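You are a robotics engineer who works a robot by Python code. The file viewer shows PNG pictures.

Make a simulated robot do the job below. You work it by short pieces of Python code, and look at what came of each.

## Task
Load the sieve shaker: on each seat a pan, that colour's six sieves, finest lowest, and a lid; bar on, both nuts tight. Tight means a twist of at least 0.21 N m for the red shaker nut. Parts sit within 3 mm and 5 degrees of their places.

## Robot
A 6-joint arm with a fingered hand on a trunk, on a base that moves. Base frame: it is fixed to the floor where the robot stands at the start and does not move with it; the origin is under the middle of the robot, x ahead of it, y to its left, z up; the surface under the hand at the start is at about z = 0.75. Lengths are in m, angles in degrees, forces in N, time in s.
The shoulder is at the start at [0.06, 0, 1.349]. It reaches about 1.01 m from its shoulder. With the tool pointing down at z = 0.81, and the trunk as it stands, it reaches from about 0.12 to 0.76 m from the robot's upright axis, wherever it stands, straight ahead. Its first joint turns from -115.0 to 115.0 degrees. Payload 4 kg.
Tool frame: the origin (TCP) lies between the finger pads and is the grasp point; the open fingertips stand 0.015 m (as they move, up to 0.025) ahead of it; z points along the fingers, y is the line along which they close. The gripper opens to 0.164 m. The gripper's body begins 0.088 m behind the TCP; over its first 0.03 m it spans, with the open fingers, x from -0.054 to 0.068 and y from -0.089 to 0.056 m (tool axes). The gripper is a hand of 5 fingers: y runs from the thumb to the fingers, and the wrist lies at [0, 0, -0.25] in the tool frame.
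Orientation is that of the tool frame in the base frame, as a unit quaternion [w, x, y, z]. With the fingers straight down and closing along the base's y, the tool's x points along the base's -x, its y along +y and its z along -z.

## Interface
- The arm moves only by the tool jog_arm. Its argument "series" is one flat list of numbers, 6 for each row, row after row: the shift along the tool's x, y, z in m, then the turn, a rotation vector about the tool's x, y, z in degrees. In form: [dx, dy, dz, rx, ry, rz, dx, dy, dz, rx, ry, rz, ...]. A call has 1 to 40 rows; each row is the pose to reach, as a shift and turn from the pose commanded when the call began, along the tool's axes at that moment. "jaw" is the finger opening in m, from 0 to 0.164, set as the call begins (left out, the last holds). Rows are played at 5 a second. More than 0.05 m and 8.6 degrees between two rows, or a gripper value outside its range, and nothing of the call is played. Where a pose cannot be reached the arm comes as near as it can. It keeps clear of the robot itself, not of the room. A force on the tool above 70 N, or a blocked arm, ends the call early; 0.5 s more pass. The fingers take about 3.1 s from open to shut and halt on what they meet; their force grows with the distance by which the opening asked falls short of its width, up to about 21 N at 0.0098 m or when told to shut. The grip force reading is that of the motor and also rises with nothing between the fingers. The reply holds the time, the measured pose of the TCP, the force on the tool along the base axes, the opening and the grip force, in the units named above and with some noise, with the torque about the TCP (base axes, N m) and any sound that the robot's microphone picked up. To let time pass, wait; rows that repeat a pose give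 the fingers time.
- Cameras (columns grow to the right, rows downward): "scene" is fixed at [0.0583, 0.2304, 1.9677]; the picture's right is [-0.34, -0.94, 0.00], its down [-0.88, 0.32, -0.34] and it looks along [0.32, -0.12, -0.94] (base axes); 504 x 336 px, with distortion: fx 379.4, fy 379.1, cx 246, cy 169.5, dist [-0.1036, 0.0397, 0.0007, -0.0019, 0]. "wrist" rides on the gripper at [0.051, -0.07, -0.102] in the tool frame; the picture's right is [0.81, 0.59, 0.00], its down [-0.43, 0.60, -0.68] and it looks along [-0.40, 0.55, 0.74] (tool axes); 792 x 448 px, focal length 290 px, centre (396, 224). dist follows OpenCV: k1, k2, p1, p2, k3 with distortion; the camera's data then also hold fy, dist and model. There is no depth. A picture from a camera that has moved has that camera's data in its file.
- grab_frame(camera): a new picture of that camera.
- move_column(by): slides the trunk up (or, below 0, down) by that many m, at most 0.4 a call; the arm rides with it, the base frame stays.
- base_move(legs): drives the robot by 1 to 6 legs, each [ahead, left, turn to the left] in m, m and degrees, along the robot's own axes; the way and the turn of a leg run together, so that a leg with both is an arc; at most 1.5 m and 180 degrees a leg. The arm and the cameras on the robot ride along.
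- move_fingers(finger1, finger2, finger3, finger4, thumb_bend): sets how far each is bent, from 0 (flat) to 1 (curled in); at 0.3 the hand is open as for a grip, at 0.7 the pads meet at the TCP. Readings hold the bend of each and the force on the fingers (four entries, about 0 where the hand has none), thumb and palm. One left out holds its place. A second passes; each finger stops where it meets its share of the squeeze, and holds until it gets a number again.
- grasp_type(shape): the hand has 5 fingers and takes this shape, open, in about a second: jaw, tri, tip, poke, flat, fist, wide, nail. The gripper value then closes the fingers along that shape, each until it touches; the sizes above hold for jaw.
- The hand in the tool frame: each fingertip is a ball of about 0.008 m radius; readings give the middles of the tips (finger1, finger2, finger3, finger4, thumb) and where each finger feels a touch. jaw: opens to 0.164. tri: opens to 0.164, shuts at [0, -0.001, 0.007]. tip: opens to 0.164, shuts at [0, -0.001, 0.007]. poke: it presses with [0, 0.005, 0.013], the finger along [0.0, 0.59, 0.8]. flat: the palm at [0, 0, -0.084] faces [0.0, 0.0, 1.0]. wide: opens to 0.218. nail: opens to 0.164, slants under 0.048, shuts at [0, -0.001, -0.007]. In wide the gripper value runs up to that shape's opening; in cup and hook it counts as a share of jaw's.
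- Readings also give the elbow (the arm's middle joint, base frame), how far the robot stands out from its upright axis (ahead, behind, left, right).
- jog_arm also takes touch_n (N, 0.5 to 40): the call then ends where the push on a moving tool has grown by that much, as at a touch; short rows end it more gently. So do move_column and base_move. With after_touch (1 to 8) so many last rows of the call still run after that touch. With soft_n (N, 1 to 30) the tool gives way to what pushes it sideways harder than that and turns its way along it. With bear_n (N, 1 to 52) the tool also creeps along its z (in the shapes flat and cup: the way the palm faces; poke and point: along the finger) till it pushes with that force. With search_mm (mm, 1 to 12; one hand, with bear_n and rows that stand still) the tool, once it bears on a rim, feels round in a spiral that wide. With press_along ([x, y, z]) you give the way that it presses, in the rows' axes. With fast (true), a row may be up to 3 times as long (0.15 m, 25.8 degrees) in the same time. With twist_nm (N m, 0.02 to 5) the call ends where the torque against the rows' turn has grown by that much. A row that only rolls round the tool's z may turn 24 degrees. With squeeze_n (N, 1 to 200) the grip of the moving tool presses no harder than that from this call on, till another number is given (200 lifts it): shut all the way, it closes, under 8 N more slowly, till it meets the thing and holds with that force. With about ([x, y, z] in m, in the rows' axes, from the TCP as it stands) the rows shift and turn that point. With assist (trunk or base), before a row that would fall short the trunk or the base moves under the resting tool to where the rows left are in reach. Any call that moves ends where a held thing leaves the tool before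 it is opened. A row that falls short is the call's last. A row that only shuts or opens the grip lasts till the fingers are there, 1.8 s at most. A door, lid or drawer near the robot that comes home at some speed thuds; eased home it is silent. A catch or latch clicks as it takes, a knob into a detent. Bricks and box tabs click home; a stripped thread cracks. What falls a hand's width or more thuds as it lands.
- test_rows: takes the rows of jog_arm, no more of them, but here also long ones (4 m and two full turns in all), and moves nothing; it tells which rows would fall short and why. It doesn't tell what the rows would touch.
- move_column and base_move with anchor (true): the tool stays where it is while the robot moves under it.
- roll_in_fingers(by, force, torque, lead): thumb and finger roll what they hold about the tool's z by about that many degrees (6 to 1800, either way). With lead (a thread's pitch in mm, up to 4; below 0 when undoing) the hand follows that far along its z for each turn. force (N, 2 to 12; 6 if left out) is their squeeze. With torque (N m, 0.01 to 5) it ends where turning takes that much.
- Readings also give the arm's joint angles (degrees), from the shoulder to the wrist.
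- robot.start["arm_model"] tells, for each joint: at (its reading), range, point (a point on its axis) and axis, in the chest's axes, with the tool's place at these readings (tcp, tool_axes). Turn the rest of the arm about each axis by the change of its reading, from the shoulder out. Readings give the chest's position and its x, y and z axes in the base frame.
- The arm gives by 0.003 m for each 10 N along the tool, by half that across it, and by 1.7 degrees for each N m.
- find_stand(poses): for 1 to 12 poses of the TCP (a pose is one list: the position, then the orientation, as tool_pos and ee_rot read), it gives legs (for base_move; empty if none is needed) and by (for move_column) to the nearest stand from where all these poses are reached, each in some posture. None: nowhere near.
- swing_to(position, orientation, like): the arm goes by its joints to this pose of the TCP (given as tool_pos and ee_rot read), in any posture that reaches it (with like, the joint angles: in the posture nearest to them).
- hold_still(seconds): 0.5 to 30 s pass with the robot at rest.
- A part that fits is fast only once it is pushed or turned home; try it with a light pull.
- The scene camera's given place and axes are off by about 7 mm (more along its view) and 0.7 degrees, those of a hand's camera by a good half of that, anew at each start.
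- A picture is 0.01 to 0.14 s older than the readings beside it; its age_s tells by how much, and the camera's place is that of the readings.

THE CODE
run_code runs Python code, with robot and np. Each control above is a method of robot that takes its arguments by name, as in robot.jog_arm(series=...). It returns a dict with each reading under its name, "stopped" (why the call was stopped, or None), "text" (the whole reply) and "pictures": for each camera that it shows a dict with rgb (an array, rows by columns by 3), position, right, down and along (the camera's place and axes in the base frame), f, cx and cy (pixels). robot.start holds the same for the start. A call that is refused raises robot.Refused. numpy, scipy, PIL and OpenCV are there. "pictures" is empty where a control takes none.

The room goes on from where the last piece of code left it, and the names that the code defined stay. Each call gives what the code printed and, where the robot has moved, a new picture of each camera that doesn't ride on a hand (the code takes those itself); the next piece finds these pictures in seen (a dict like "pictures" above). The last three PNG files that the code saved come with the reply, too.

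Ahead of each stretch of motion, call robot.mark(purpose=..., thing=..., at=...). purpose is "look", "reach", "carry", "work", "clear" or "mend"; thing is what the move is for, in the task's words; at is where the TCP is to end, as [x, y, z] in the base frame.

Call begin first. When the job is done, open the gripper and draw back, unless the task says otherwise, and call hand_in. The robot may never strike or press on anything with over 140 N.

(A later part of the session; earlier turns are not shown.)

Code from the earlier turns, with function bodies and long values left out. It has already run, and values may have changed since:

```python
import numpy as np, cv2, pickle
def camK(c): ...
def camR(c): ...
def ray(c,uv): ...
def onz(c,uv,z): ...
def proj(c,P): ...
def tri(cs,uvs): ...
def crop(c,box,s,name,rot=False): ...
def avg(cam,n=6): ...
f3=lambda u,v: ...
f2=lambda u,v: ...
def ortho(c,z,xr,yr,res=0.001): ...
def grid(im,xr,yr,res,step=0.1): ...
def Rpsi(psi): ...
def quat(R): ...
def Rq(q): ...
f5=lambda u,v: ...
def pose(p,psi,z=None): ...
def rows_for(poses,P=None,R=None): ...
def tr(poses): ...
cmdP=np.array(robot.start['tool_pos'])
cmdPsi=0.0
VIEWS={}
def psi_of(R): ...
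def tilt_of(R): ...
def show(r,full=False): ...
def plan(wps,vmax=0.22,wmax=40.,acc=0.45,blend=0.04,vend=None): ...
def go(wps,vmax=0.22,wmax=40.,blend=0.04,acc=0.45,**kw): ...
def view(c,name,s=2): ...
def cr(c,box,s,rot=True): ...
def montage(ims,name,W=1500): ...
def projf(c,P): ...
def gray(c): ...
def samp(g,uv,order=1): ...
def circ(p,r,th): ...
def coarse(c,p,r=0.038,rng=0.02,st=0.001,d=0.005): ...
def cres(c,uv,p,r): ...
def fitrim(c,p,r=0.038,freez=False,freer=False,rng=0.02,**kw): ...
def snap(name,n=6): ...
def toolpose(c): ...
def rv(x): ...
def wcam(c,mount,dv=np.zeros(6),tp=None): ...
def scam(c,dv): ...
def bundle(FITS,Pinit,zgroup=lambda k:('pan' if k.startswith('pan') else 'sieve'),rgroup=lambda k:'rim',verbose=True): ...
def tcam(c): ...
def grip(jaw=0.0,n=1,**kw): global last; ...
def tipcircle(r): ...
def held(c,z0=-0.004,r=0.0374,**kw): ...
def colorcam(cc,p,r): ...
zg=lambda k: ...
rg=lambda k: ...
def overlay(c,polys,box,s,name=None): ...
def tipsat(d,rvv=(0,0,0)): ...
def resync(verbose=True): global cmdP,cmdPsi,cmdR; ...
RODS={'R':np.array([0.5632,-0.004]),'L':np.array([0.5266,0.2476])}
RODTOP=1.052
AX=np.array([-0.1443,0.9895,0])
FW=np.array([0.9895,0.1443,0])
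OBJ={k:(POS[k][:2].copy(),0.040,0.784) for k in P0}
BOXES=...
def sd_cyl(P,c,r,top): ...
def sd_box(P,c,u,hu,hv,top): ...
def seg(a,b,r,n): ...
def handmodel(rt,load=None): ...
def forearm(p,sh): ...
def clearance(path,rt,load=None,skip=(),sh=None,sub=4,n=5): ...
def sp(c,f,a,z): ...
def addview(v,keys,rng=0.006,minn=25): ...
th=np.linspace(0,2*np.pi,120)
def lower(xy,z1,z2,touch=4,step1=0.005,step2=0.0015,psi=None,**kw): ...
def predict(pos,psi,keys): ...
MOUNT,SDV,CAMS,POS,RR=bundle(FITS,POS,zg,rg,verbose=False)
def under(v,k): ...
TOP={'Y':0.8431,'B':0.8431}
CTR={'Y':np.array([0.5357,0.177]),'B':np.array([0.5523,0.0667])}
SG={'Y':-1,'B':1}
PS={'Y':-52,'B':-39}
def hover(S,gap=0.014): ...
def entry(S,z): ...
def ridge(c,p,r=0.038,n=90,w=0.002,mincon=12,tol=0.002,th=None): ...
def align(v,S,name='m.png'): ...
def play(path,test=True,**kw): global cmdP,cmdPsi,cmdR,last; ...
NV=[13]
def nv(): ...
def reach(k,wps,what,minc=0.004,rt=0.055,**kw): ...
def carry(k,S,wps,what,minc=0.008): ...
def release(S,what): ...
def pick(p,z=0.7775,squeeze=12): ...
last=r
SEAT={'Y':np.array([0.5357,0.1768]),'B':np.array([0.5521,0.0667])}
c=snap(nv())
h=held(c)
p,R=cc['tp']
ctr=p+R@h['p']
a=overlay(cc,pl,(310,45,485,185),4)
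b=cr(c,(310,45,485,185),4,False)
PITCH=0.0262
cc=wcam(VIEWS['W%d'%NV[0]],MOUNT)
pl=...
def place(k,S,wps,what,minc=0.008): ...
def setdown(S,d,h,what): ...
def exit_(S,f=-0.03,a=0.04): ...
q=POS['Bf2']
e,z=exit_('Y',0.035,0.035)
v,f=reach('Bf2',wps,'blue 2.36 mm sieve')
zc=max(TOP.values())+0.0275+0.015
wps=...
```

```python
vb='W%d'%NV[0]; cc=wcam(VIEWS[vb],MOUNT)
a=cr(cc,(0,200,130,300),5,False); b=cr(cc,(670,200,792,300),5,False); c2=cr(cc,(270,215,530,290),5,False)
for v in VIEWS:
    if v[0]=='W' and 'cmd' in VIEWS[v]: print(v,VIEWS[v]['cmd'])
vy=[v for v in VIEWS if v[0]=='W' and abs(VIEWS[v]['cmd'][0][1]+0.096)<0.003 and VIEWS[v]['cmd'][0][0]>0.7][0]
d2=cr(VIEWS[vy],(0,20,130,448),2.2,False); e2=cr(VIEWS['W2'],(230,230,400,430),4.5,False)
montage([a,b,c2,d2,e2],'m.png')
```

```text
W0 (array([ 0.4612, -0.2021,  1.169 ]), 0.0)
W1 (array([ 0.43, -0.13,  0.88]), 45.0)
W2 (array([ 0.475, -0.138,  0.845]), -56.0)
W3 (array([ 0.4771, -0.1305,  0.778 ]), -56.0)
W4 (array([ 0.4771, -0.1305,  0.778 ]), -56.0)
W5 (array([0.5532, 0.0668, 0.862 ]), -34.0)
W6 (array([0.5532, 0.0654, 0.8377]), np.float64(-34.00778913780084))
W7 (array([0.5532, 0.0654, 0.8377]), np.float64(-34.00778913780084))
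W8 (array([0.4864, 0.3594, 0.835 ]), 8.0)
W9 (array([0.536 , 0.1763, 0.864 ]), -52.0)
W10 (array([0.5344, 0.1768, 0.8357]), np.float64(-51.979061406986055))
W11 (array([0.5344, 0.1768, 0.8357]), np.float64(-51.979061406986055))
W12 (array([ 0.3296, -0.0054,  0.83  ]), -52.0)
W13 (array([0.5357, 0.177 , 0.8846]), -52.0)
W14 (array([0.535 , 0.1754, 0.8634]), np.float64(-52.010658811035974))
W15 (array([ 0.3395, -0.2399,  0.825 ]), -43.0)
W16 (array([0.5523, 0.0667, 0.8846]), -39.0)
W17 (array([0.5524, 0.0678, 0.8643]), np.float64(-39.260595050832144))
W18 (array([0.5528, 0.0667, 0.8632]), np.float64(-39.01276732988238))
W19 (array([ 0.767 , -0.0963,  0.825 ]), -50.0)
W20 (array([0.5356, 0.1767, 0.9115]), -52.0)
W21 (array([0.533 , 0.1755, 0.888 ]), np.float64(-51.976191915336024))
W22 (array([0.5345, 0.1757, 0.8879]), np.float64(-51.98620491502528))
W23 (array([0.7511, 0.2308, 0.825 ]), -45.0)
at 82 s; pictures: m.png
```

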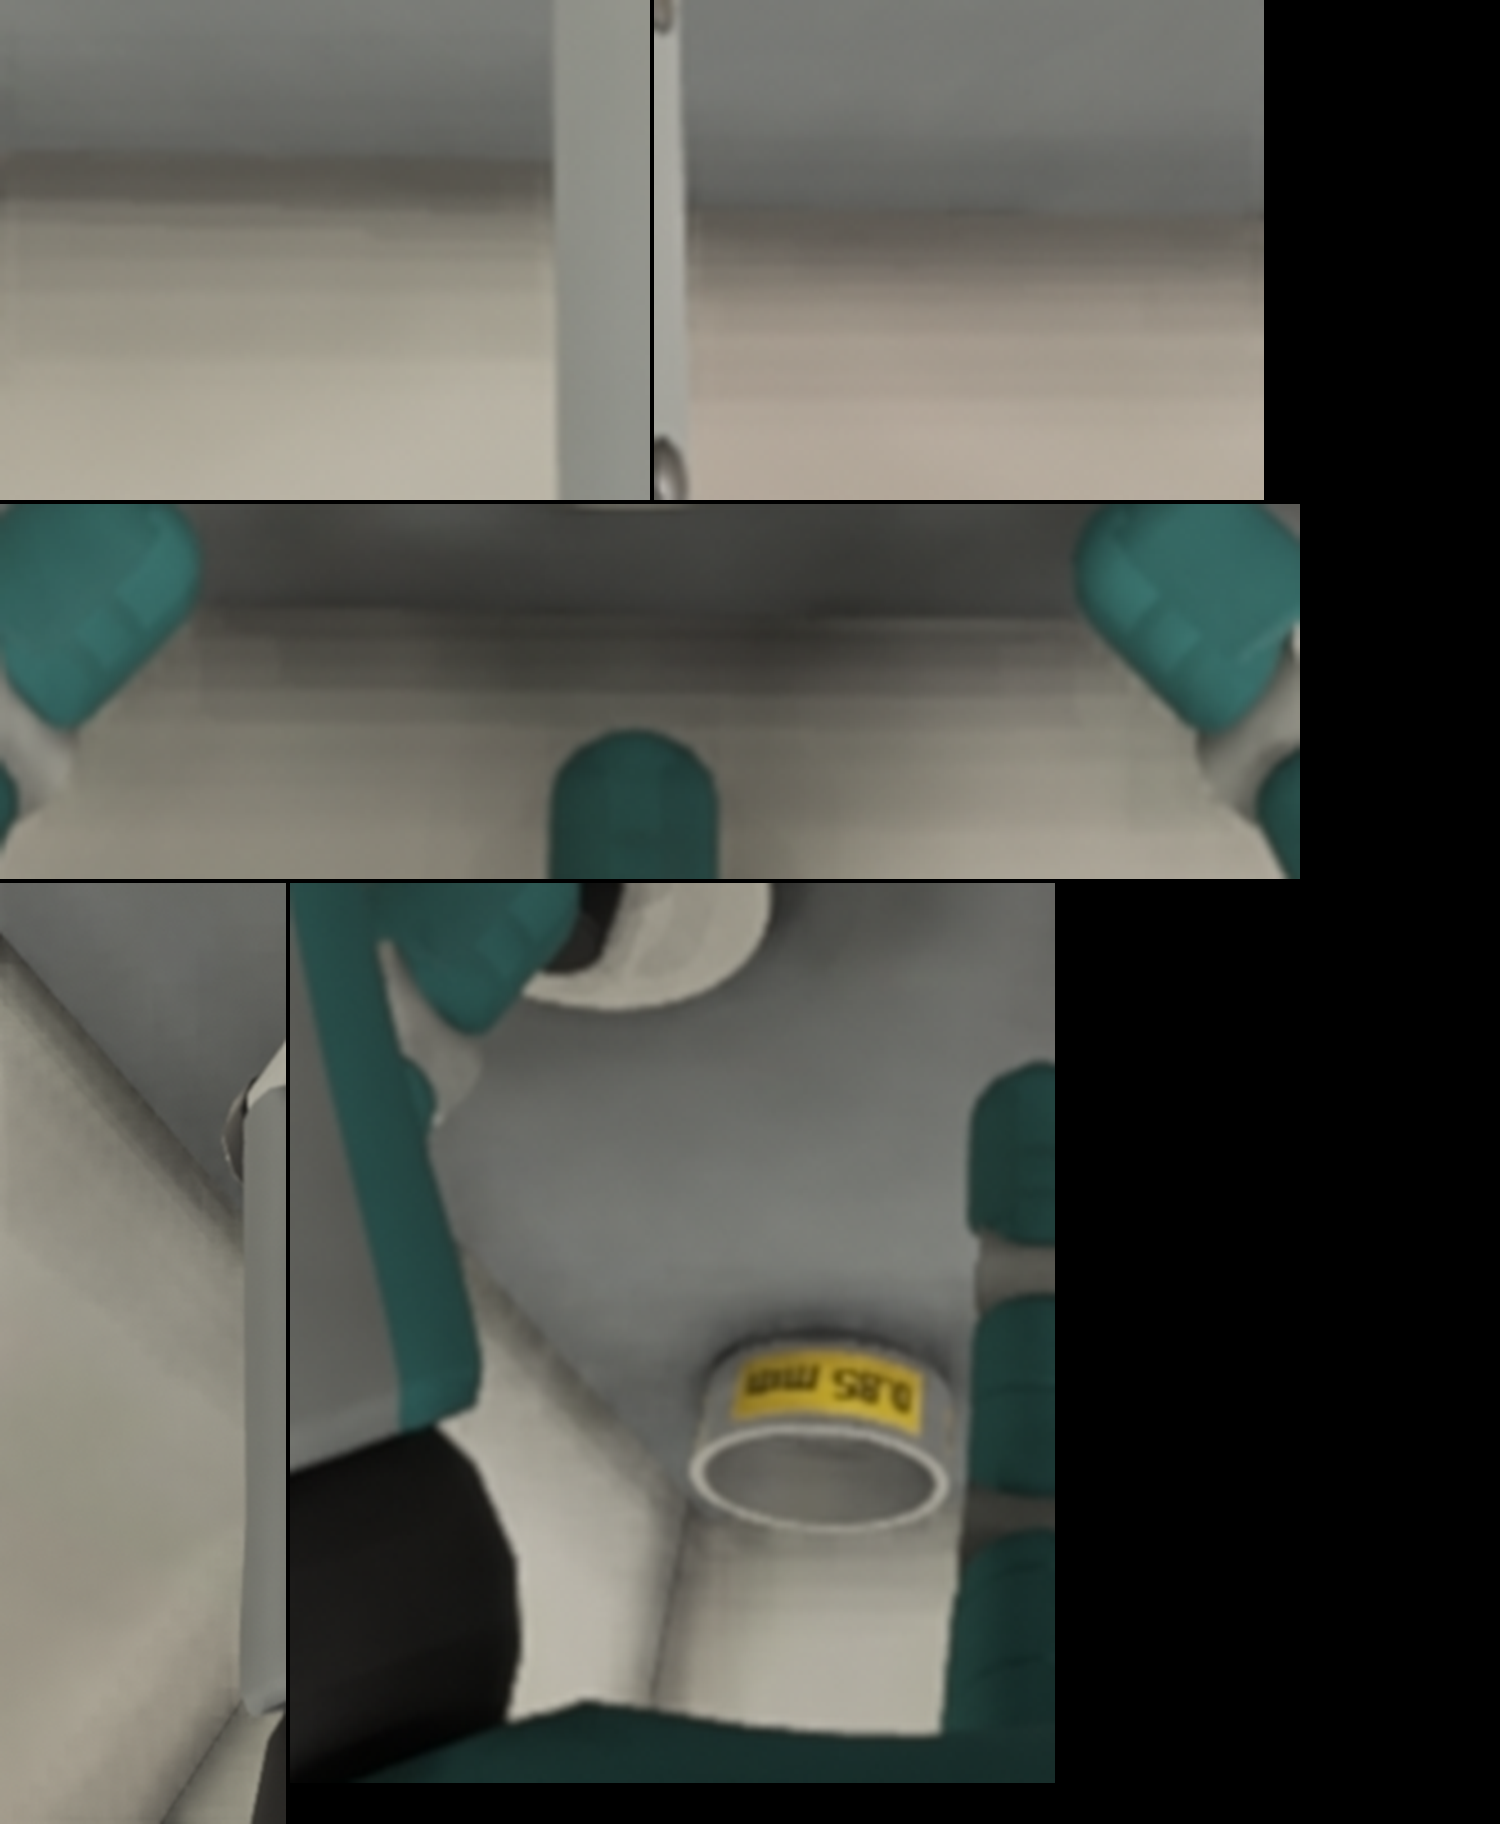

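```python
E=onz(cc,[(10,230),(110,232),(330,236.5),(480,238),(680,242),(790,243)],0.75); print(E, E[:,:2]@FW[:2])
E2=onz(wcam(VIEWS[vy],MOUNT),[(5,48),(100,163)],0.75); print(E2,E2[:,:2]@AX[:2])
A=[];b=[]
for c_,uv in [(CAMS['W2'],(313.3,398.2)),(wcam(VIEWS[vy],MOUNT),(90.9,418.6)),(CAMS['W9'],(50,395)),(CAMS['S0'],f3(893,30))]:
    v=ray(c_,uv)[0]; n=np.array([-v[1],v[0]])/np.hypot(v[0],v[1]); A.append(n); b.append(n@c_['position'][:2]); print(np.degrees(np.arctan2(v[1],v[0])),c_['position'])
x=np.linalg.lstsq(np.array(A),np.array(b),rcond=None)[0]; print('corner',x,np.array(A)@x-b,x@FW[:2],x@AX[:2])
print('model',np.array([0.9167,-0.2905])@FW[:2],np.array([0.9167,-0.2905])@AX[:2],'Bf1',POS['Bf1']@FW,'Bf2',POS['Bf2']@FW,'Yf3',POS['Yf3']@FW,POS['Yf3']@AX)
```

```text
[[ 0.89   -0.077   0.75  ]
 [ 0.8785  0.0057  0.75  ]
 [ 0.8529  0.1904  0.75  ]
 [ 0.8333  0.3179  0.75  ]
 [ 0.8092  0.4908  0.75  ]
 [ 0.7945  0.5857  0.75  ]] [0.8695 0.8701 0.8714 0.8704 0.8715 0.8707]
[[ 0.7356 -0.3081  0.75  ]
 [ 0.8049 -0.3009  0.75  ]] [-0.411  -0.4139]
-16.16434439746628 [ 0.3893 -0.1361  0.946 ]
-37.500015825371705 [ 0.6831 -0.1041  0.9249]
-44.71751443388492 [0.4532 0.1727 0.9651]
-30.780385826126512 [0.0435 0.2319 1.9757]
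corner [ 0.9227 -0.2906] [ 0.0001 -0.0021  0.0011  0.001 ] 0.8710603966695866 -0.4206897482747751
model 0.8651555 -0.41972956 Bf1 0.8005526057433272 Bf2 0.7765394871320629 Yf3 0.7605036622948174 -0.33033932517063874
at 82 s; pictures: none, as the robot has not moved
```

```python
WALLB,WALLR=0.870,-0.413
def clearance(path,rt,load=None,skip=(),sh=None,sub=4,n=5):
    H=handmodel(rt,load); best={}
    sh=np.array(last['chest position'])+[0.0587,0,0] if sh is None else np.array(sh)
    Q=np.array([np.r_[cmdP,cmdPsi]]+[np.r_[p,a] for p,a in path]) if not isinstance(path,np.ndarray) else path
    for s in np.linspace(0,len(Q)-1,(len(Q)-1)*sub+1):
        q=np.array([np.interp(s,np.arange(len(Q)),Q[:,j]) for j in range(4)])
        S=np.vstack([np.c_[q[:3]+H[:,:3]@Rpsi(q[3]).T,H[:,3]],forearm(q[:3],sh)]); P=S[:,:3]
        ds={'rod'+k:sd_cyl(P,c,0.0045,RODTOP) for k,c in RODS.items() if 'rod'+k not in skip}
        ds.update({k:sd_cyl(P,*o) for k,o in OBJ.items() if k not in skip}); ds.update({k:sd_box(P,*o) for k,o in BOXES.items() if k not in skip})
        ds['wallB']=WALLB-P[:,:2]@FW[:2]; ds['wallR']=P[:,:2]@AX[:2]-WALLR
        for k,d in ds.items():
            d=d-S[:,3]; i=d.argmin()
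            if k not in best or d[i]<best[k][0]: best[k]=(d[i],s,i)
    o=sorted(best.items(),key=lambda kv:kv[1][0])[:n]
    print('rows',len(Q)-1,'clear:',', '.join('%s %.0fmm@%.1f#%d'%(k,v[0]*1e3,v[1],v[2]) for k,v in o))
    return o[0][1][0]
zc=max(TOP.values())+0.0275+0.015
wps=[(cmdP[0]-0.008,cmdP[1]-0.005,0.87,cmdPsi,0.05),sp(CTR['B'],0.13,0.06,zc)+(-41,0.07),sp(CTR['B'],0.02,0.028,zc-0.002)+(PS['B'],0.03),sp(CTR['B'],0,0,hover('B'))+(PS['B'],)]
place('Bf2','B',wps,'blue 2.36 mm sieve onto the blue stack',0.007)
```

```text
rows 12 clear: stackB 11mm@12.0#136, wallB 12mm@0.0#36, rodR 12mm@12.0#75, stackY 12mm@9.2#138, Bf1 14mm@0.0#25
t=85.2 stop None pos [0.5526 0.0678 0.9103] err mm [ 0.3  0.5 -0.7] psi -39.15 tilt [-0.15 -0.07] F [-0.1, 0.4, -0.9] M [0.03, -0.01, -0.03] w 0.0711 ff 12.3 [10.5, 10.3, 10.6, 10.5, 10.6, 0.0]
held [ 0.0004  0.0006 -0.0067] 78 0.20 centre [0.5525 0.0681 0.9176]
arc [0.5528 0.0672 0.8695] 33 0.40 vs known [ 0.5 -0.1]
shift mm [ 0.4 -0.9]
hover err [-0.2  0. ] cmd shift [-0.1 -1.3]
t=88.2 stop stopped in row 12: the force on the tool changed by as much as was asked; the commanded pose now lies on the row's line, as far along as the tool got pos [0.5535 0.0662 0.8876] err mm [1.3 0.  3.1] psi -39.15 tilt [-0.15 -0.07] F [0.3, 0.0, 0.5] M [0.0, -0.02, 0.0] w 0.0711 ff 12.2 [11.3, 11.3, 11.2, 10.8, 10.9, 0.0]
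resync d mm [0.08 0.07 3.21] dpsi 0.01 tilt [0.01 0.  ] rms 0.25
expected 0.8890 got 0.8876
t=89.6 stop None pos [0.5533 0.0662 0.8874] err mm [ 1.  -0.  -0.3] psi -39.15 tilt [-0.15 -0.07] F [-0.1, -0.3, -1.1] M [-0.03, -0.02, 0.01] w 0.0931 ff 0.0 [0.0, 0.1, 0.1, 0.1, 0.1, 0.2]
resync d mm [ 0.01  0.05 -0.14] dpsi 0.02 tilt [-0.01 -0.02] rms 0.27
placed rim [0.5532 0.0678 0.8953] rise 0.0258 off mm [0.9 0.5] 73 0.28
at 90 s; pictures: scene, m.png, p.png
```

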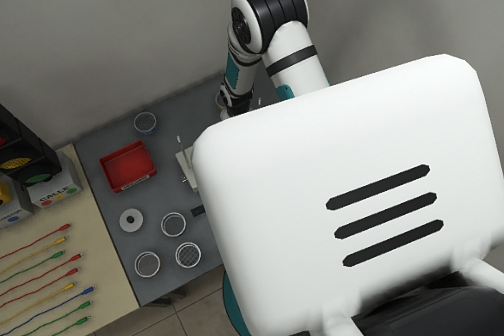

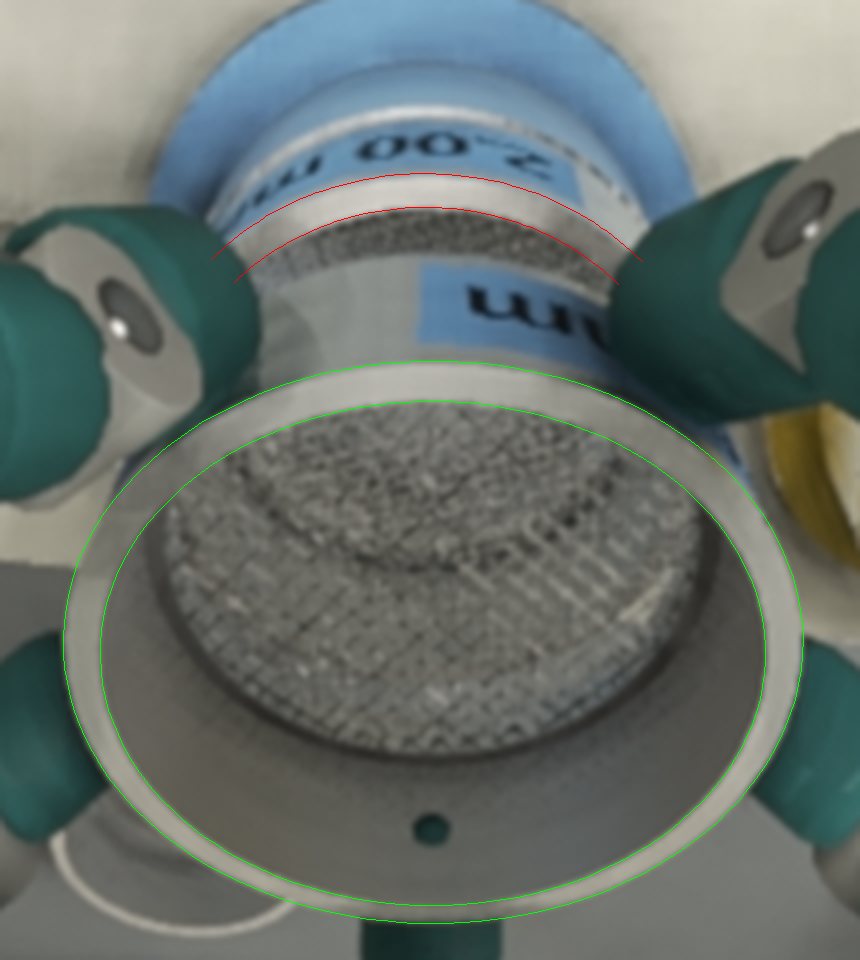

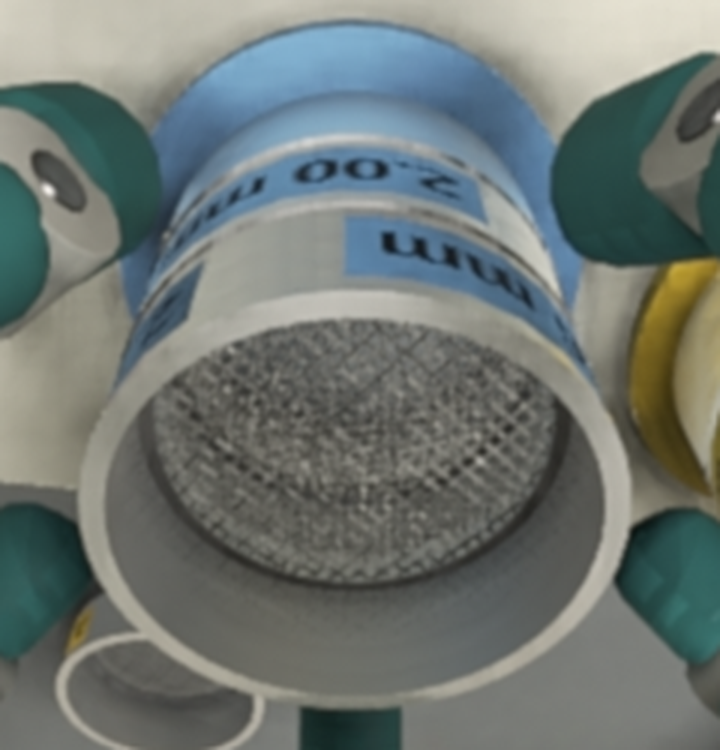

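```python
PITCH=0.026
q=POS['Yn3']; e,z=exit_('B',-0.03,0.04)
wps=e+[(0.40,0.22,z-0.01,-42,0.08),(q[0]+0.015,q[1]-0.03,0.865,-44,0.04),(q[0],q[1],0.825,-44)]
v,f=reach('Yn3',wps,'yellow 0.30 mm sieve',0.003)
assert f['n']>50 and np.linalg.norm(f['p']-POS['Yn3'])<0.004
r=pick(f['p'])
zc=max(TOP.values())+0.0275+0.02
wps=[(cmdP[0]+0.005,cmdP[1]-0.01,0.86,cmdPsi,0.05),sp(CTR['Y'],-0.125,0.0,zc)+(-50,0.08),sp(CTR['Y'],-0.02,-0.034,zc)+(PS['Y'],0.03),sp(CTR['Y'],0,0,hover('Y'))+(PS['Y'],)]
place('Yn3','Y',wps,'yellow 0.30 mm sieve onto the yellow stack',0.007)
```

```text
rows 16 clear: stackY 4mm@0.0#26, stackB 5mm@0.0#29, rodR 11mm@0.0#75, Yn3 28mm@16.0#44, rodL 28mm@6.5#36
t=93.4 stop None pos [0.2754 0.4659 0.8268] err mm [ 0.6 -0.8  1.8] psi -44.31 tilt [ 0.11 -0.04] F [0.7, -0.2, 0.2] M [0.01, 0.0, -0.04] w 0.0931 ff 0.1 [0.0, 0.1, 0.0, 0.0, 0.1, 0.1]
under Yn3 [0.2754 0.4677 0.7833] d [0.5 1.  0. ] 82 0.16
t=94.6 stop None pos [0.2755 0.4683 0.7774] err mm [ 0.1  0.6 -0.1] psi -44.31 tilt [ 0.11 -0.04] F [-0.1, 0.4, 0.1] M [0.02, -0.01, -0.01] w 0.0931 ff 0.0 [0.1, 0.1, 0.1, 0.0, 0.0, 0.0]
resync d mm [-0.05  0.04 -0.08] dpsi 0.01 tilt [-0.01  0.01] rms 0.25
t=95.9 stop None pos [0.2755 0.4682 0.7775] err mm [0.2 0.5 0.1] psi -44.31 tilt [ 0.11 -0.04] F [0.3, -0.9, -0.1] M [0.01, -0.02, -0.03] w 0.0715 ff 12.0 [5.7, 5.7, 5.8, 5.4, 6.7, 0.0]
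resync d mm [ 0.07 -0.01  0.05] dpsi -0.01 tilt [0.01 0.01] rms 0.25
tips [-0.0005  0.0014  0.0438]
rows 16 clear: rodL 11mm@16.0#75, stackY 11mm@16.0#136, stackB 21mm@13.5#149, Bn1 40mm@0.0#54, Bn2 42mm@0.0#51
t=99.5 stop None pos [0.5369 0.1775 0.9363] err mm [ 1.1  1.2 -0.6] psi -51.85 tilt [-0.05 -0.36] F [-0.5, 0.2, -1.6] M [-0.02, -0.01, 0.01] w 0.0715 ff 11.7 [10.5, 10.8, 10.8, 9.8, 11.0, 0.1]
held [ 0.0004  0.0018 -0.0056] 68 0.23 centre [0.5376 0.1783 0.942 ]
arc [0.5363 0.1763 0.8954] 34 0.27 vs known [0.5 0. ]
shift mm [-1.4 -2. ]
hover err [0.4 0.5] cmd shift [-1.4 -1.2]
t=102.4 stop stopped in row 12: the force on the tool changed by as much as was asked; the commanded pose now lies on the row's line, as far along as the tool got pos [0.5353 0.1752 0.9156] err mm [0.9 0.  4.3] psi -51.85 tilt [0. 0.] F [-0.4, 0.2, 0.3] M [0.0, 0.02, 0.0] w 0.0715 ff 11.7 [11.1, 11.7, 11.5, 10.1, 11.1, 0.0]
resync d mm [0.04 0.01 3.5 ] dpsi 0.02 tilt [ 0.01 -0.01] rms 0.25
expected 0.9158 got 0.9152
t=103.8 stop None pos [0.5353 0.1752 0.9154] err mm [0.9 0.  0.6] psi -51.85 tilt [0. 0.] F [-0.7, 0.5, -0.9] M [0.0, -0.03, -0.03] w 0.0929 ff 0.1 [0.0, 0.1, 0.0, 0.0, 0.0, 0.1]
resync d mm [0.04 0.02 0.08] dpsi 0.01 tilt [-0.02 -0.01] rms 0.28
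placed rim [0.5357 0.1773 0.9213] rise 0.0258 off mm [-0.  1.] 66 0.28
at 104 s; pictures: scene, w.png, m.png, p.png
```

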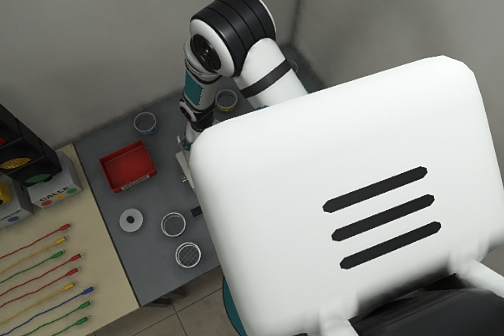

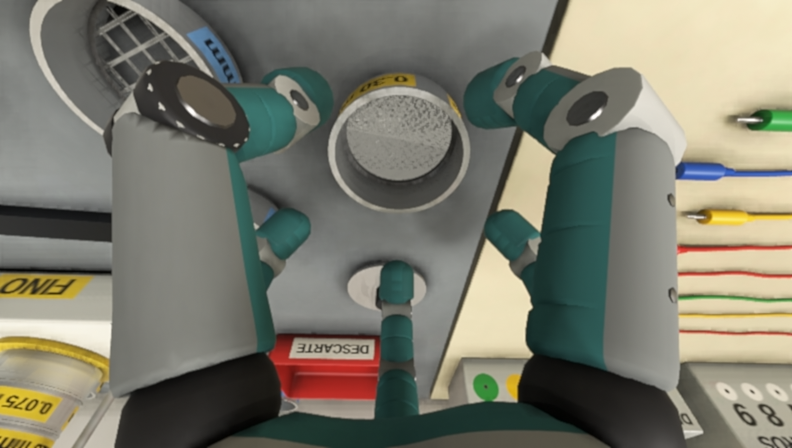

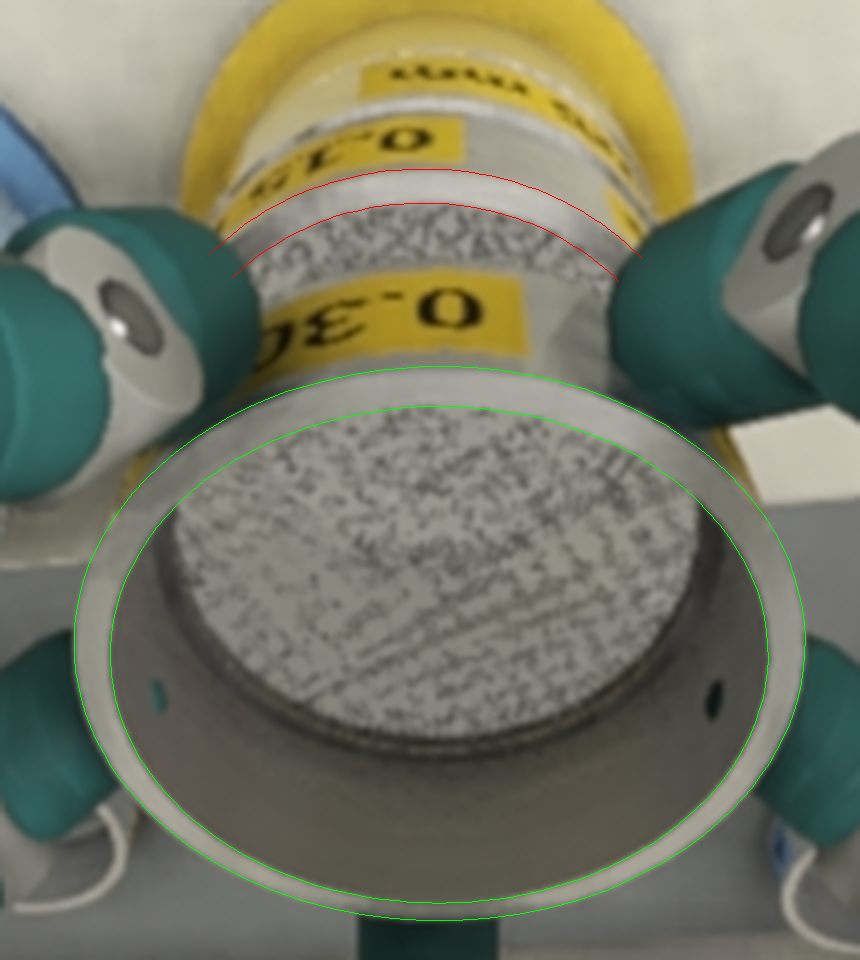

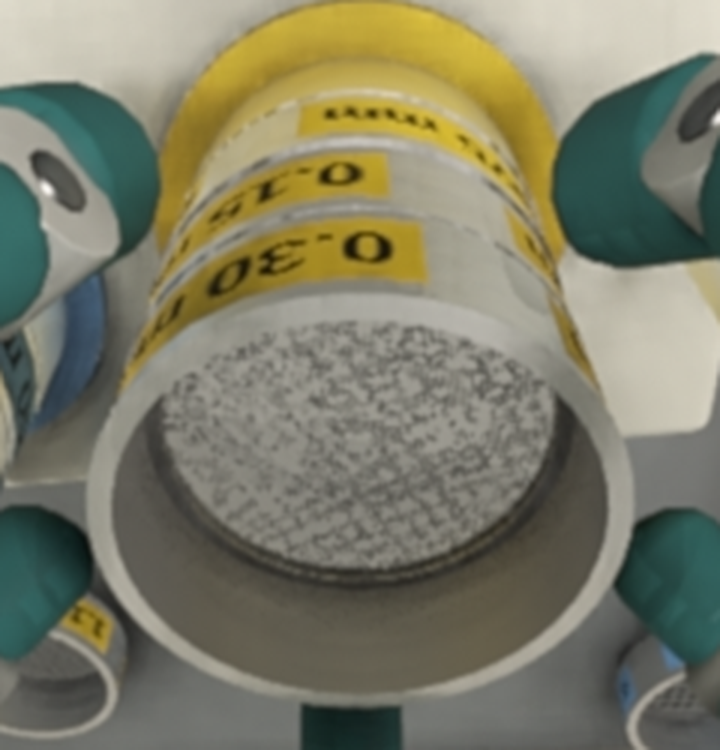

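```python
q=POS['Bn2']; e,z=exit_('Y',-0.035,0.035)
wps=e+[(0.40,0.21,z-0.02,-48,0.07),(q[0]+0.003,q[1]-0.025,0.865,-45,0.04),(q[0],q[1],0.825,-45)]
v,f=reach('Bn2',wps,'blue 3.35 mm sieve',0.003)
assert f['n']>50 and np.linalg.norm(f['p']-POS['Bn2'])<0.004
cr(VIEWS[v],(310,55,485,225),5).save('m.png')
r=pick(f['p'])
```

```text
rows 13 clear: stackY 5mm@1.2#29, rodL 8mm@2.5#21, stackB 11mm@0.0#59, Bn2 28mm@13.0#44, Bn1 37mm@13.0#14
t=106.9 stop None pos [0.3693 0.354  0.8265] err mm [0.4 0.3 1.5] psi -45.03 tilt [ 0.21 -0.09] F [-0.6, 0.2, 0.5] M [0.02, -0.01, -0.02] w 0.0933 ff 0.0 [0.1, 0.0, 0.0, 0.0, 0.0, 0.1]
under Bn2 [0.3696 0.3546 0.7835] d [0.7 0.9 0.3] 88 0.10
t=108.2 stop None pos [0.3697 0.3547 0.7801] err mm [0.1 0.1 2.6] psi -45.03 tilt [ 0.21 -0.09] F [0.7, 0.4, -0.1] M [0.0, 0.02, -0.01] w 0.0933 ff 0.1 [0.0, 0.0, 0.1, 0.0, 0.1, 0.0]
resync d mm [ 0.05 -0.01 -0.08] dpsi -0.01 tilt [ 0. -0.] rms 0.26
t=109.5 stop None pos [0.3693 0.355  0.78  ] err mm [-0.3  0.4  2.6] psi -45.03 tilt [ 0.21 -0.09] F [0.3, -0.1, -0.3] M [0.02, 0.02, -0.01] w 0.0707 ff 12.1 [4.2, 4.5, 4.1, 4.4, 5.3, 0.0]
resync d mm [0.07 0.08 0.07] dpsi 0.00 tilt [ 0.   -0.01] rms 0.26
tips [0.0005 0.0008 0.0442]
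at 109 s; pictures: scene, w.png, m.png
```

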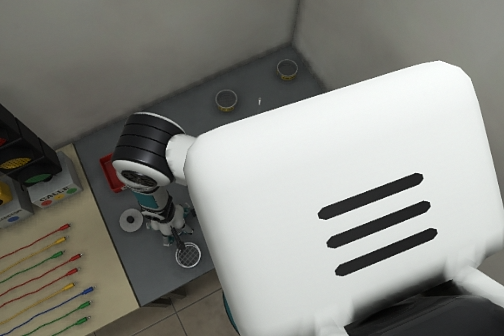

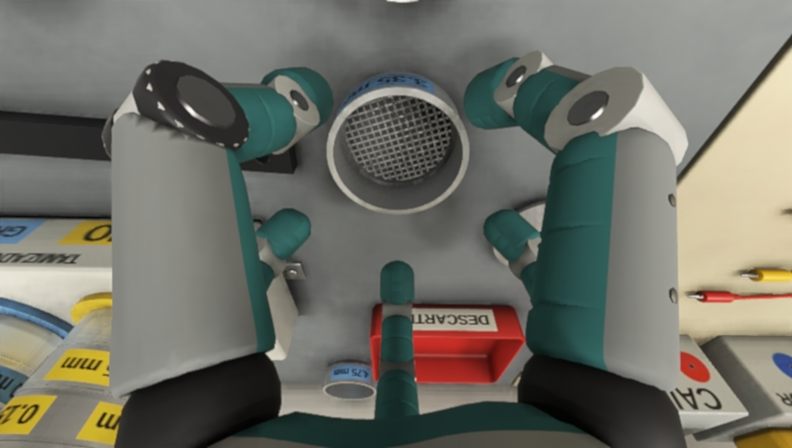

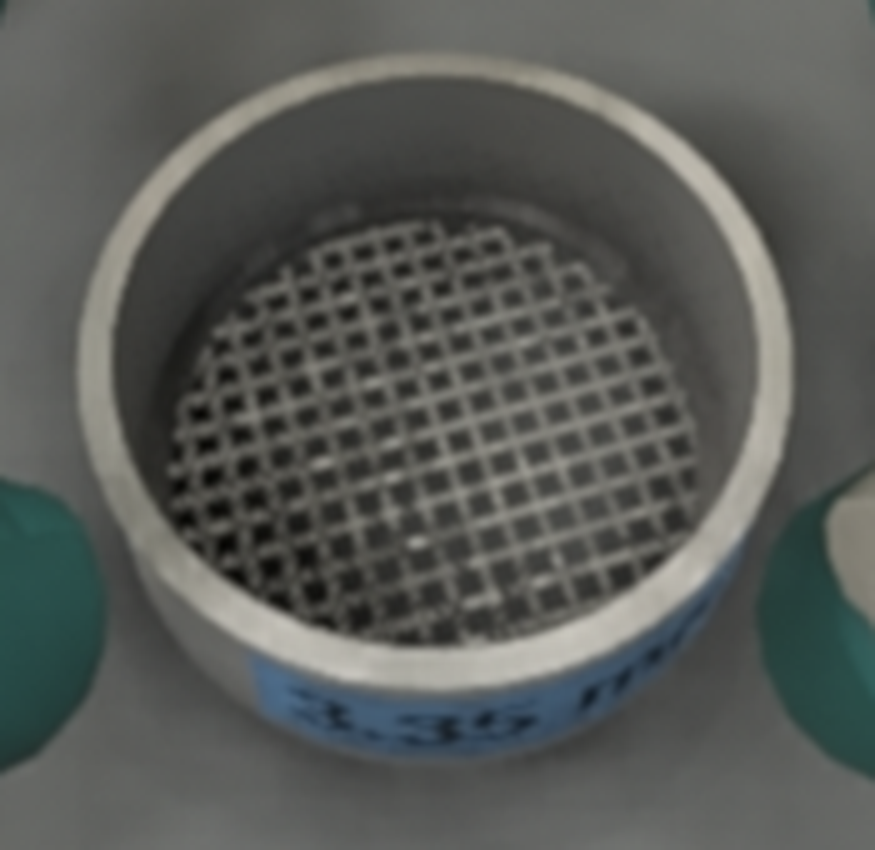

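```python
zc=max(TOP.values())+0.0275+0.015
wps=[(cmdP[0]+0.003,cmdP[1]-0.01,0.865,cmdPsi,0.05),sp(CTR['B'],-0.125,0.07,zc-0.005)+(-41,0.07),sp(CTR['B'],-0.022,0.028,zc-0.002)+(PS['B'],0.03),sp(CTR['B'],0,0,hover('B'))+(PS['B'],)]
place('Bn2','B',wps,'blue 3.35 mm sieve onto the blue stack',0.007)
q=POS['Yn2']; e,z=exit_('B',-0.03,0.04)
for a in (-45,-70,-10):
    wps=e+[(0.38,0.15,z-0.04,a,0.08),(q[0]+0.02,q[1],0.85,a,0.03),(q[0],q[1],0.82,a,0.01),(q[0],q[1],0.7775,a)]
    print(a,tr([(p,Rpsi(b)) for p,b in plan(wps)])['text'].split('\n')[0][:300])
```

```text
rows 14 clear: stackY 11mm@11.2#140, stackB 11mm@14.0#136, rodR 12mm@14.0#75, bar 21mm@0.0#59, Bn1 23mm@0.0#10
t=112.7 stop None pos [0.5524 0.067  0.9363] err mm [-0.4 -0.6 -0.7] psi -38.90 tilt [-0.04 -0.11] F [0.5, -0.2, -0.9] M [0.01, -0.02, -0.02] w 0.0702 ff 11.9 [10.4, 10.5, 10.5, 10.9, 11.1, 0.1]
held [ 0.0009  0.0011 -0.0054] 81 0.23 centre [0.553  0.0687 0.9425]
arc [0.554  0.0682 0.8955] 29 0.21 vs known [1.3 0.6]
shift mm [ 1.1 -0.5]
hover err [-0.5 -0.5] cmd shift [ 0.4 -1.2]
t=115.4 stop stopped in row 11: the force on the tool changed by as much as was asked; the commanded pose now lies on the row's line, as far along as the tool got pos [0.5531 0.0647 0.9174] err mm [ 0.  -1.6  5.8] psi -38.90 tilt [-0.08 -0.22] F [0.1, 0.5, -0.2] M [0.0, -0.03, -0.02] w 0.0702 ff 11.6 [11.0, 11.0, 10.8, 11.1, 11.4, 0.0]
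resync d mm [0.03 0.06 3.43] dpsi 0.00 tilt [0.03 0.02] rms 0.27
expected 0.9161 got 0.9162
t=116.8 stop None pos [0.553  0.0647 0.9174] err mm [-0.1 -1.6  2.4] psi -38.90 tilt [-0.08 -0.22] F [0.3, -0.7, -0.1] M [0.01, 0.02, 0.01] w 0.0928 ff 0.0 [0.0, 0.1, 0.0, 0.1, 0.0, 0.0]
resync d mm [ 0.04 -0.    0.09] dpsi -0.00 tilt [0.02 0.02] rms 0.27
placed rim [0.5529 0.067  0.9218] rise 0.0263 off mm [ 0.2 -0.6] 68 0.22
-45 every row is in reach
-70 every row is in reach
-10 every row is in reach
at 117 s; pictures: scene, m.png, p.png
```

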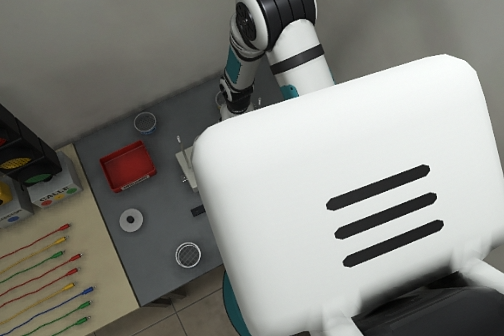

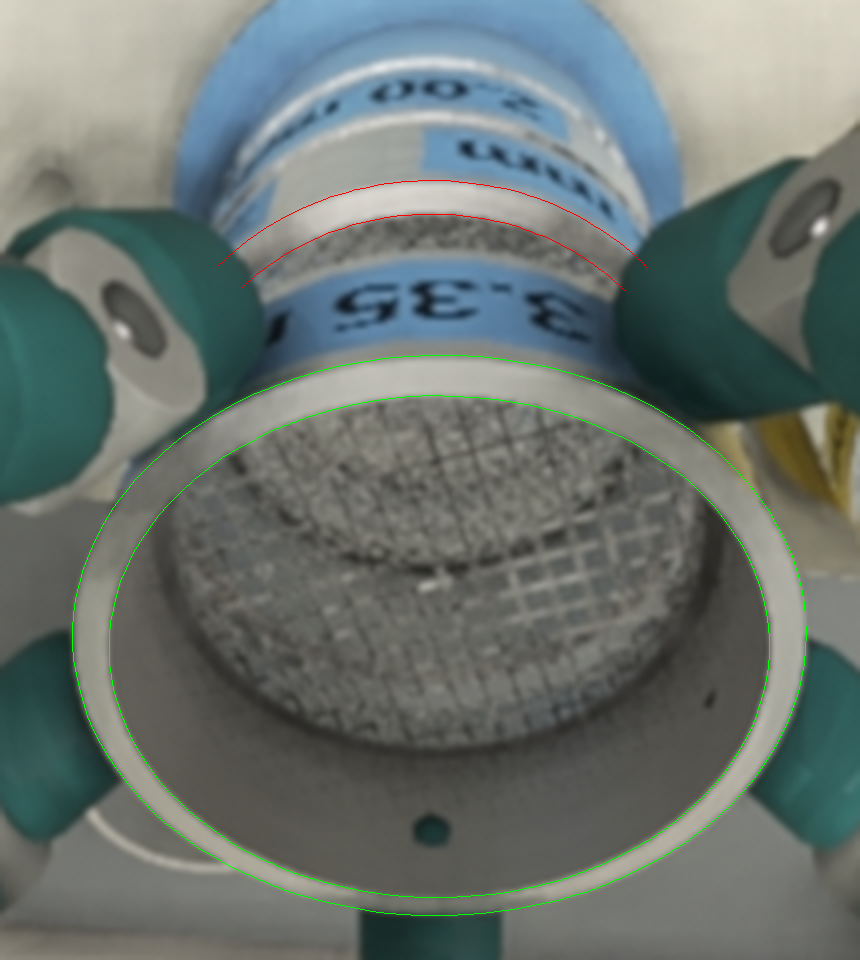

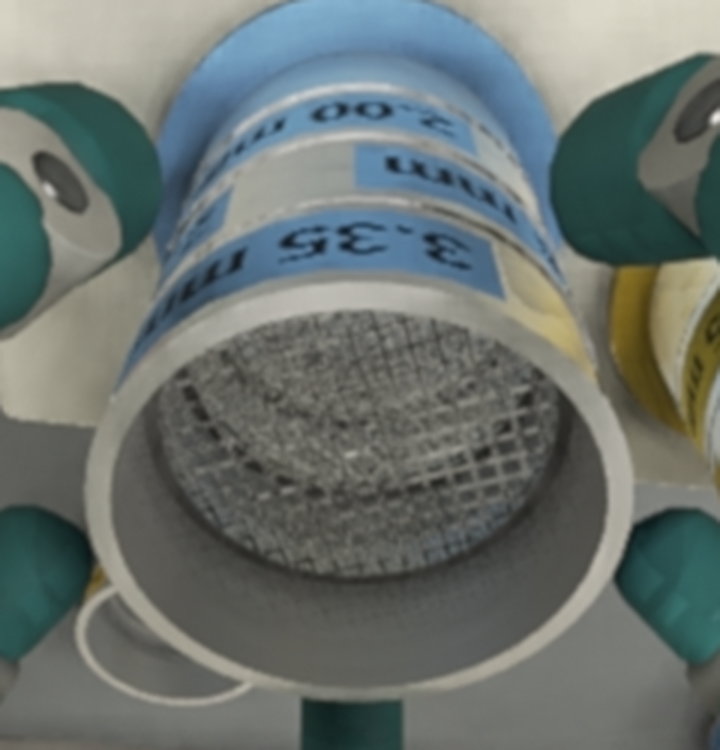

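```python
a=-48
wps=e+[(0.38,0.15,z-0.04,a,0.08),(q[0]+0.02,q[1],0.855,a,0.03),(q[0],q[1],0.82,a)]
v,f=reach('Yn2',wps,'yellow 0.60 mm sieve',0.003)
assert f['n']>50 and np.linalg.norm(f['p']-POS['Yn2'])<0.004
r=pick(f['p'])
zc=max(TOP.values())+0.0275+0.02
wps=[(cmdP[0]+0.012,cmdP[1],0.84,cmdPsi,0.04),sp(CTR['Y'],-0.13,-0.025,zc)+(-50,0.06),sp(CTR['Y'],-0.02,-0.034,zc)+(PS['Y'],0.03),sp(CTR['Y'],0,0,hover('Y'))+(PS['Y'],)]
place('Yn2','Y',wps,'yellow 0.60 mm sieve onto the yellow stack',0.007)
```

```text
rows 12 clear: stackY 5mm@0.0#26, stackB 6mm@0.0#29, rodR 11mm@0.0#75, Yn2 24mm@12.0#29, rodL 54mm@4.0#21
t=119.6 stop None pos [0.2802 0.1742 0.8201] err mm [-1.7 -0.5  0.1] psi -47.65 tilt [ 0.06 -0.15] F [-0.3, -0.6, 0.6] M [0.02, 0.04, 0.01] w 0.0929 ff 0.1 [0.0, 0.0, 0.0, 0.0, 0.0, 0.0]
under Yn2 [0.2821 0.1763 0.783 ] d [ 0.2  1.6 -0.3] 86 0.11
t=120.8 stop None pos [0.2825 0.1751 0.7774] err mm [ 0.4 -1.2 -0.1] psi -47.65 tilt [ 0.06 -0.15] F [-0.2, -0.4, -0.3] M [-0.03, -0.01, 0.0] w 0.0929 ff 0.1 [0.1, 0.0, 0.1, 0.0, 0.1, 0.0]
resync d mm [-0.04 -0.15 -0.01] dpsi -0.00 tilt [-0.01  0.03] rms 0.27
t=122.1 stop None pos [0.2824 0.1751 0.7775] err mm [ 0.3 -1.1  0. ] psi -47.65 tilt [ 0.06 -0.15] F [-0.6, -0.8, -0.4] M [0.01, -0.03, -0.03] w 0.0699 ff 11.7 [3.8, 4.4, 4.6, 4.3, 5.2, 0.0]
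resync d mm [-0.02  0.07 -0.03] dpsi -0.01 tilt [0.01 0.02] rms 0.24
tips [-0.001   0.0012  0.0441]
rows 12 clear: stackY 11mm@12.0#136, rodL 12mm@10.8#21, stackB 20mm@9.2#149, bar 51mm@0.0#41, Bn1 59mm@0.0#21
t=124.9 stop None pos [0.536  0.1781 0.9638] err mm [0.3 1.3 0.9] psi -51.95 tilt [ 0.1  -0.05] F [0.3, -0.5, -0.7] M [-0.01, 0.02, 0.0] w 0.07 ff 12.6 [9.3, 11.6, 11.0, 11.2, 11.5, 0.0]
held [-0.0006  0.0021 -0.0062] 70 0.25 centre [0.5378 0.1787 0.9693]
arc [0.5361 0.1768 0.9214] 33 0.32 vs known [0.3 0. ]
shift mm [-1.8 -2. ]
hover err [-0.2  1.1] cmd shift [-2.1 -1.2]
t=127.7 stop stopped in row 12: the force on the tool changed by as much as was asked; the commanded pose now lies on the row's line, as far along as the tool got pos [0.5342 0.1754 0.9407] err mm [ 0.4 -0.2  4. ] psi -52.21 tilt [-0.05 -0.1 ] F [-0.6, 0.3, 0.9] M [-0.01, 0.04, -0.02] w 0.0701 ff 12.2 [9.8, 12.1, 11.8, 12.4, 11.8, 0.1]
resync d mm [-0.1  -0.    4.13] dpsi -0.01 tilt [0.01 0.04] rms 0.27
expected 0.9412 got 0.9408
t=129.1 stop None pos [0.534  0.1754 0.9404] err mm [ 0.3 -0.2 -0.4] psi -52.05 tilt [0. 0.] F [0.6, 0.0, -0.1] M [0.0, -0.02, 0.02] w 0.0938 ff 0.0 [0.1, 0.0, 0.0, 0.0, 0.0, 0.0]
resync d mm [ 0.1  -0.03  0.06] dpsi 0.01 tilt [-0.02  0.01] rms 0.26
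placed rim [0.5361 0.1772 0.9476] rise 0.0262 off mm [0.4 0.4] 67 0.20
at 129 s; pictures: scene, w.png, m.png, p.png
```

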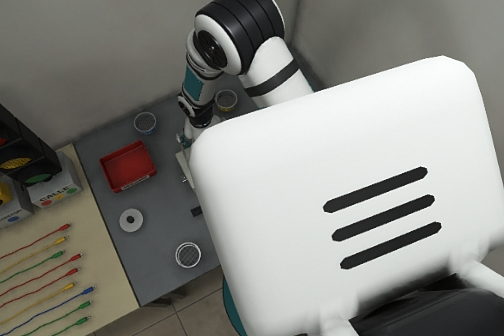

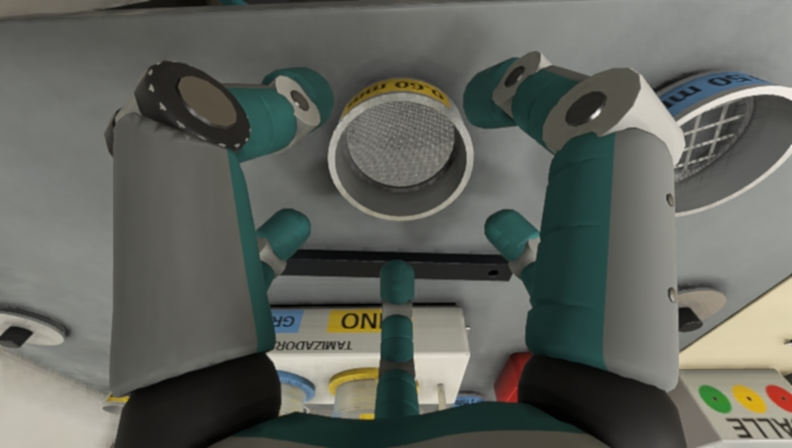

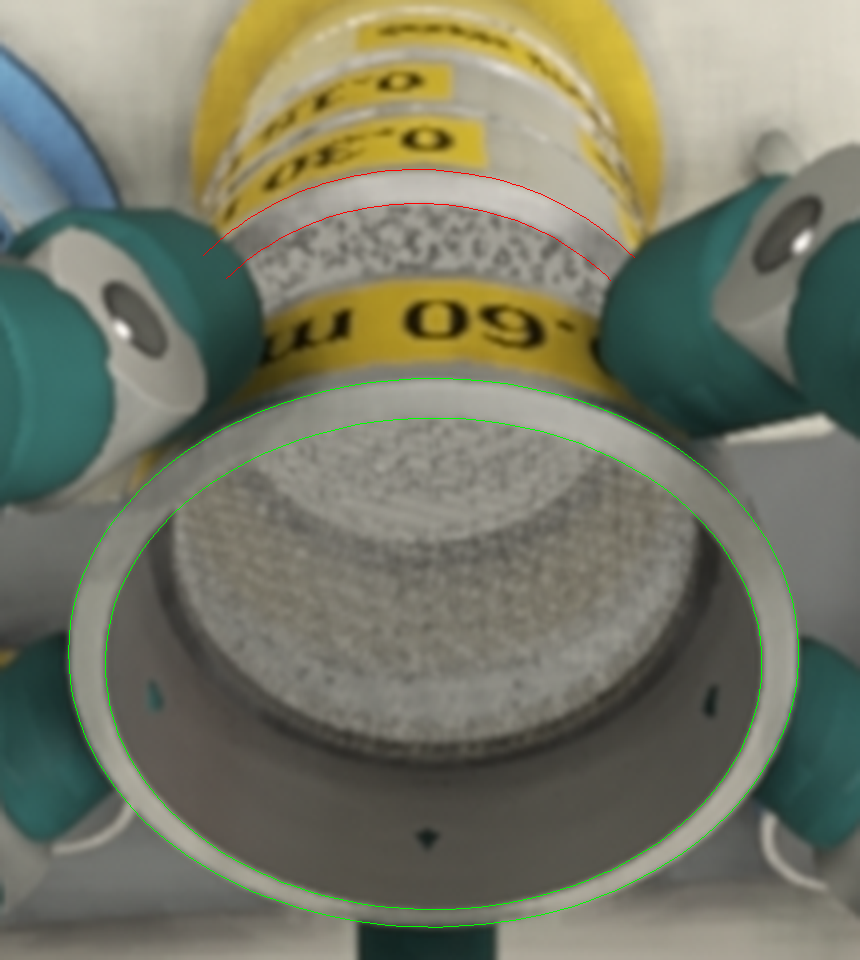

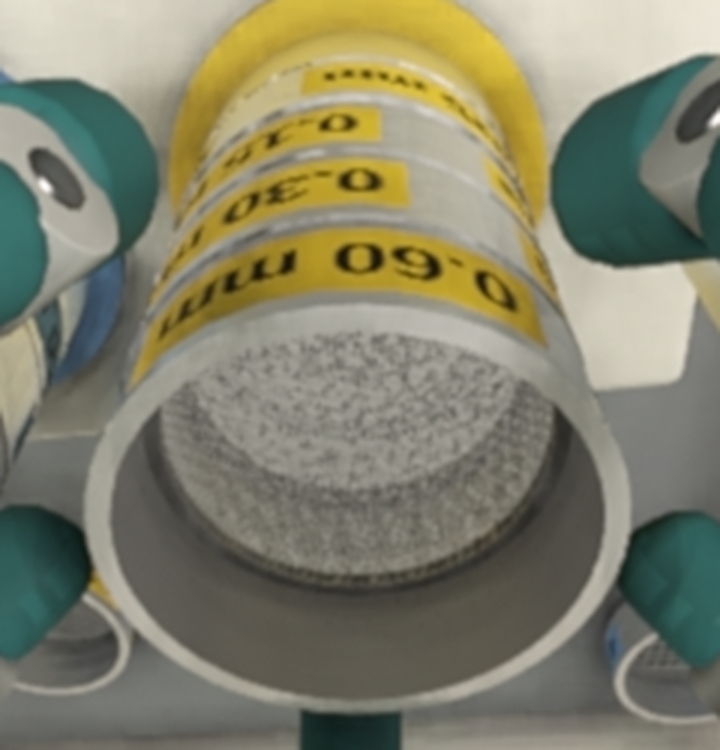

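```python
q=POS['Bf1']; g=q-0.008*FW; a=-9.7
for nm,sh in [('base',(0.13+0.05,0.0,1.349)),('trunk',(0.13,0.0,1.249))]:
    print(nm)
    clearance(np.array([[g[0],g[1],0.83,a],[g[0],g[1],0.7775,a]]),0.0595,sh=sh,n=6)
    q2=POS['Yf3']
    for b in (-27.7,-45,-63,-99.7):
        clearance(np.array([[q2[0],q2[1],0.83,b],[q2[0],q2[1],0.7775,b]]),0.055,sh=sh,n=4)
for k,b,z in [('Bf1',-10,0.7775),('Yf3',-28,0.7775),('Bn1',-45,0.7775)]:
    p=np.r_[POS[k][:2],z]-[0.05,0,0]
    print(k,tr([((0.5,0.12,1.0),Rpsi(b)),(p+[0,0,0.1],Rpsi(b)),(p,Rpsi(b))])['text'].split('\n')[0][:200])
```

```text
base
rows 1 clear: Bf1 3mm@0.8#59, wallB 6mm@0.0#51, tray 20mm@1.0#26, rodL 78mm@1.0#95, shaker 91mm@1.0#6, stackY 119mm@0.0#87
rows 1 clear: Yf3 5mm@0.8#74, wallR 12mm@0.0#66, wallB 29mm@0.0#36, nut1 111mm@1.0#6
rows 1 clear: wallR 2mm@0.0#51, Yf3 5mm@0.8#74, wallB 25mm@0.0#36, nut1 103mm@1.0#6
rows 1 clear: wallR -2mm@0.0#51, Yf3 5mm@0.8#59, wallB 28mm@0.0#36, nut1 103mm@1.0#6
rows 1 clear: Yf3 5mm@0.8#59, wallR 12mm@0.0#51, wallB 29mm@0.0#21, nut1 111mm@1.0#66
trunk
rows 1 clear: Bf1 3mm@0.8#59, wallB 6mm@0.0#51, tray 20mm@1.0#26, rodL 41mm@1.0#95, shaker 91mm@1.0#6, stackY 119mm@0.0#87
rows 1 clear: Yf3 5mm@0.8#74, wallR 12mm@0.0#66, wallB 29mm@0.0#36, nut1 111mm@1.0#6
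rows 1 clear: wallR 2mm@0.0#51, Yf3 5mm@0.8#74, wallB 25mm@0.0#36, nut1 103mm@1.0#6
rows 1 clear: wallR -2mm@0.0#51, Yf3 5mm@0.8#59, wallB 28mm@0.0#36, nut1 103mm@1.0#6
rows 1 clear: Yf3 5mm@0.8#59, wallR 12mm@0.0#51, wallB 29mm@0.0#21, nut1 111mm@1.0#66
Bf1 every row is in reach
Yf3 every row is in reach
Bn1 every row is in reach
at 129 s; pictures: scene
```

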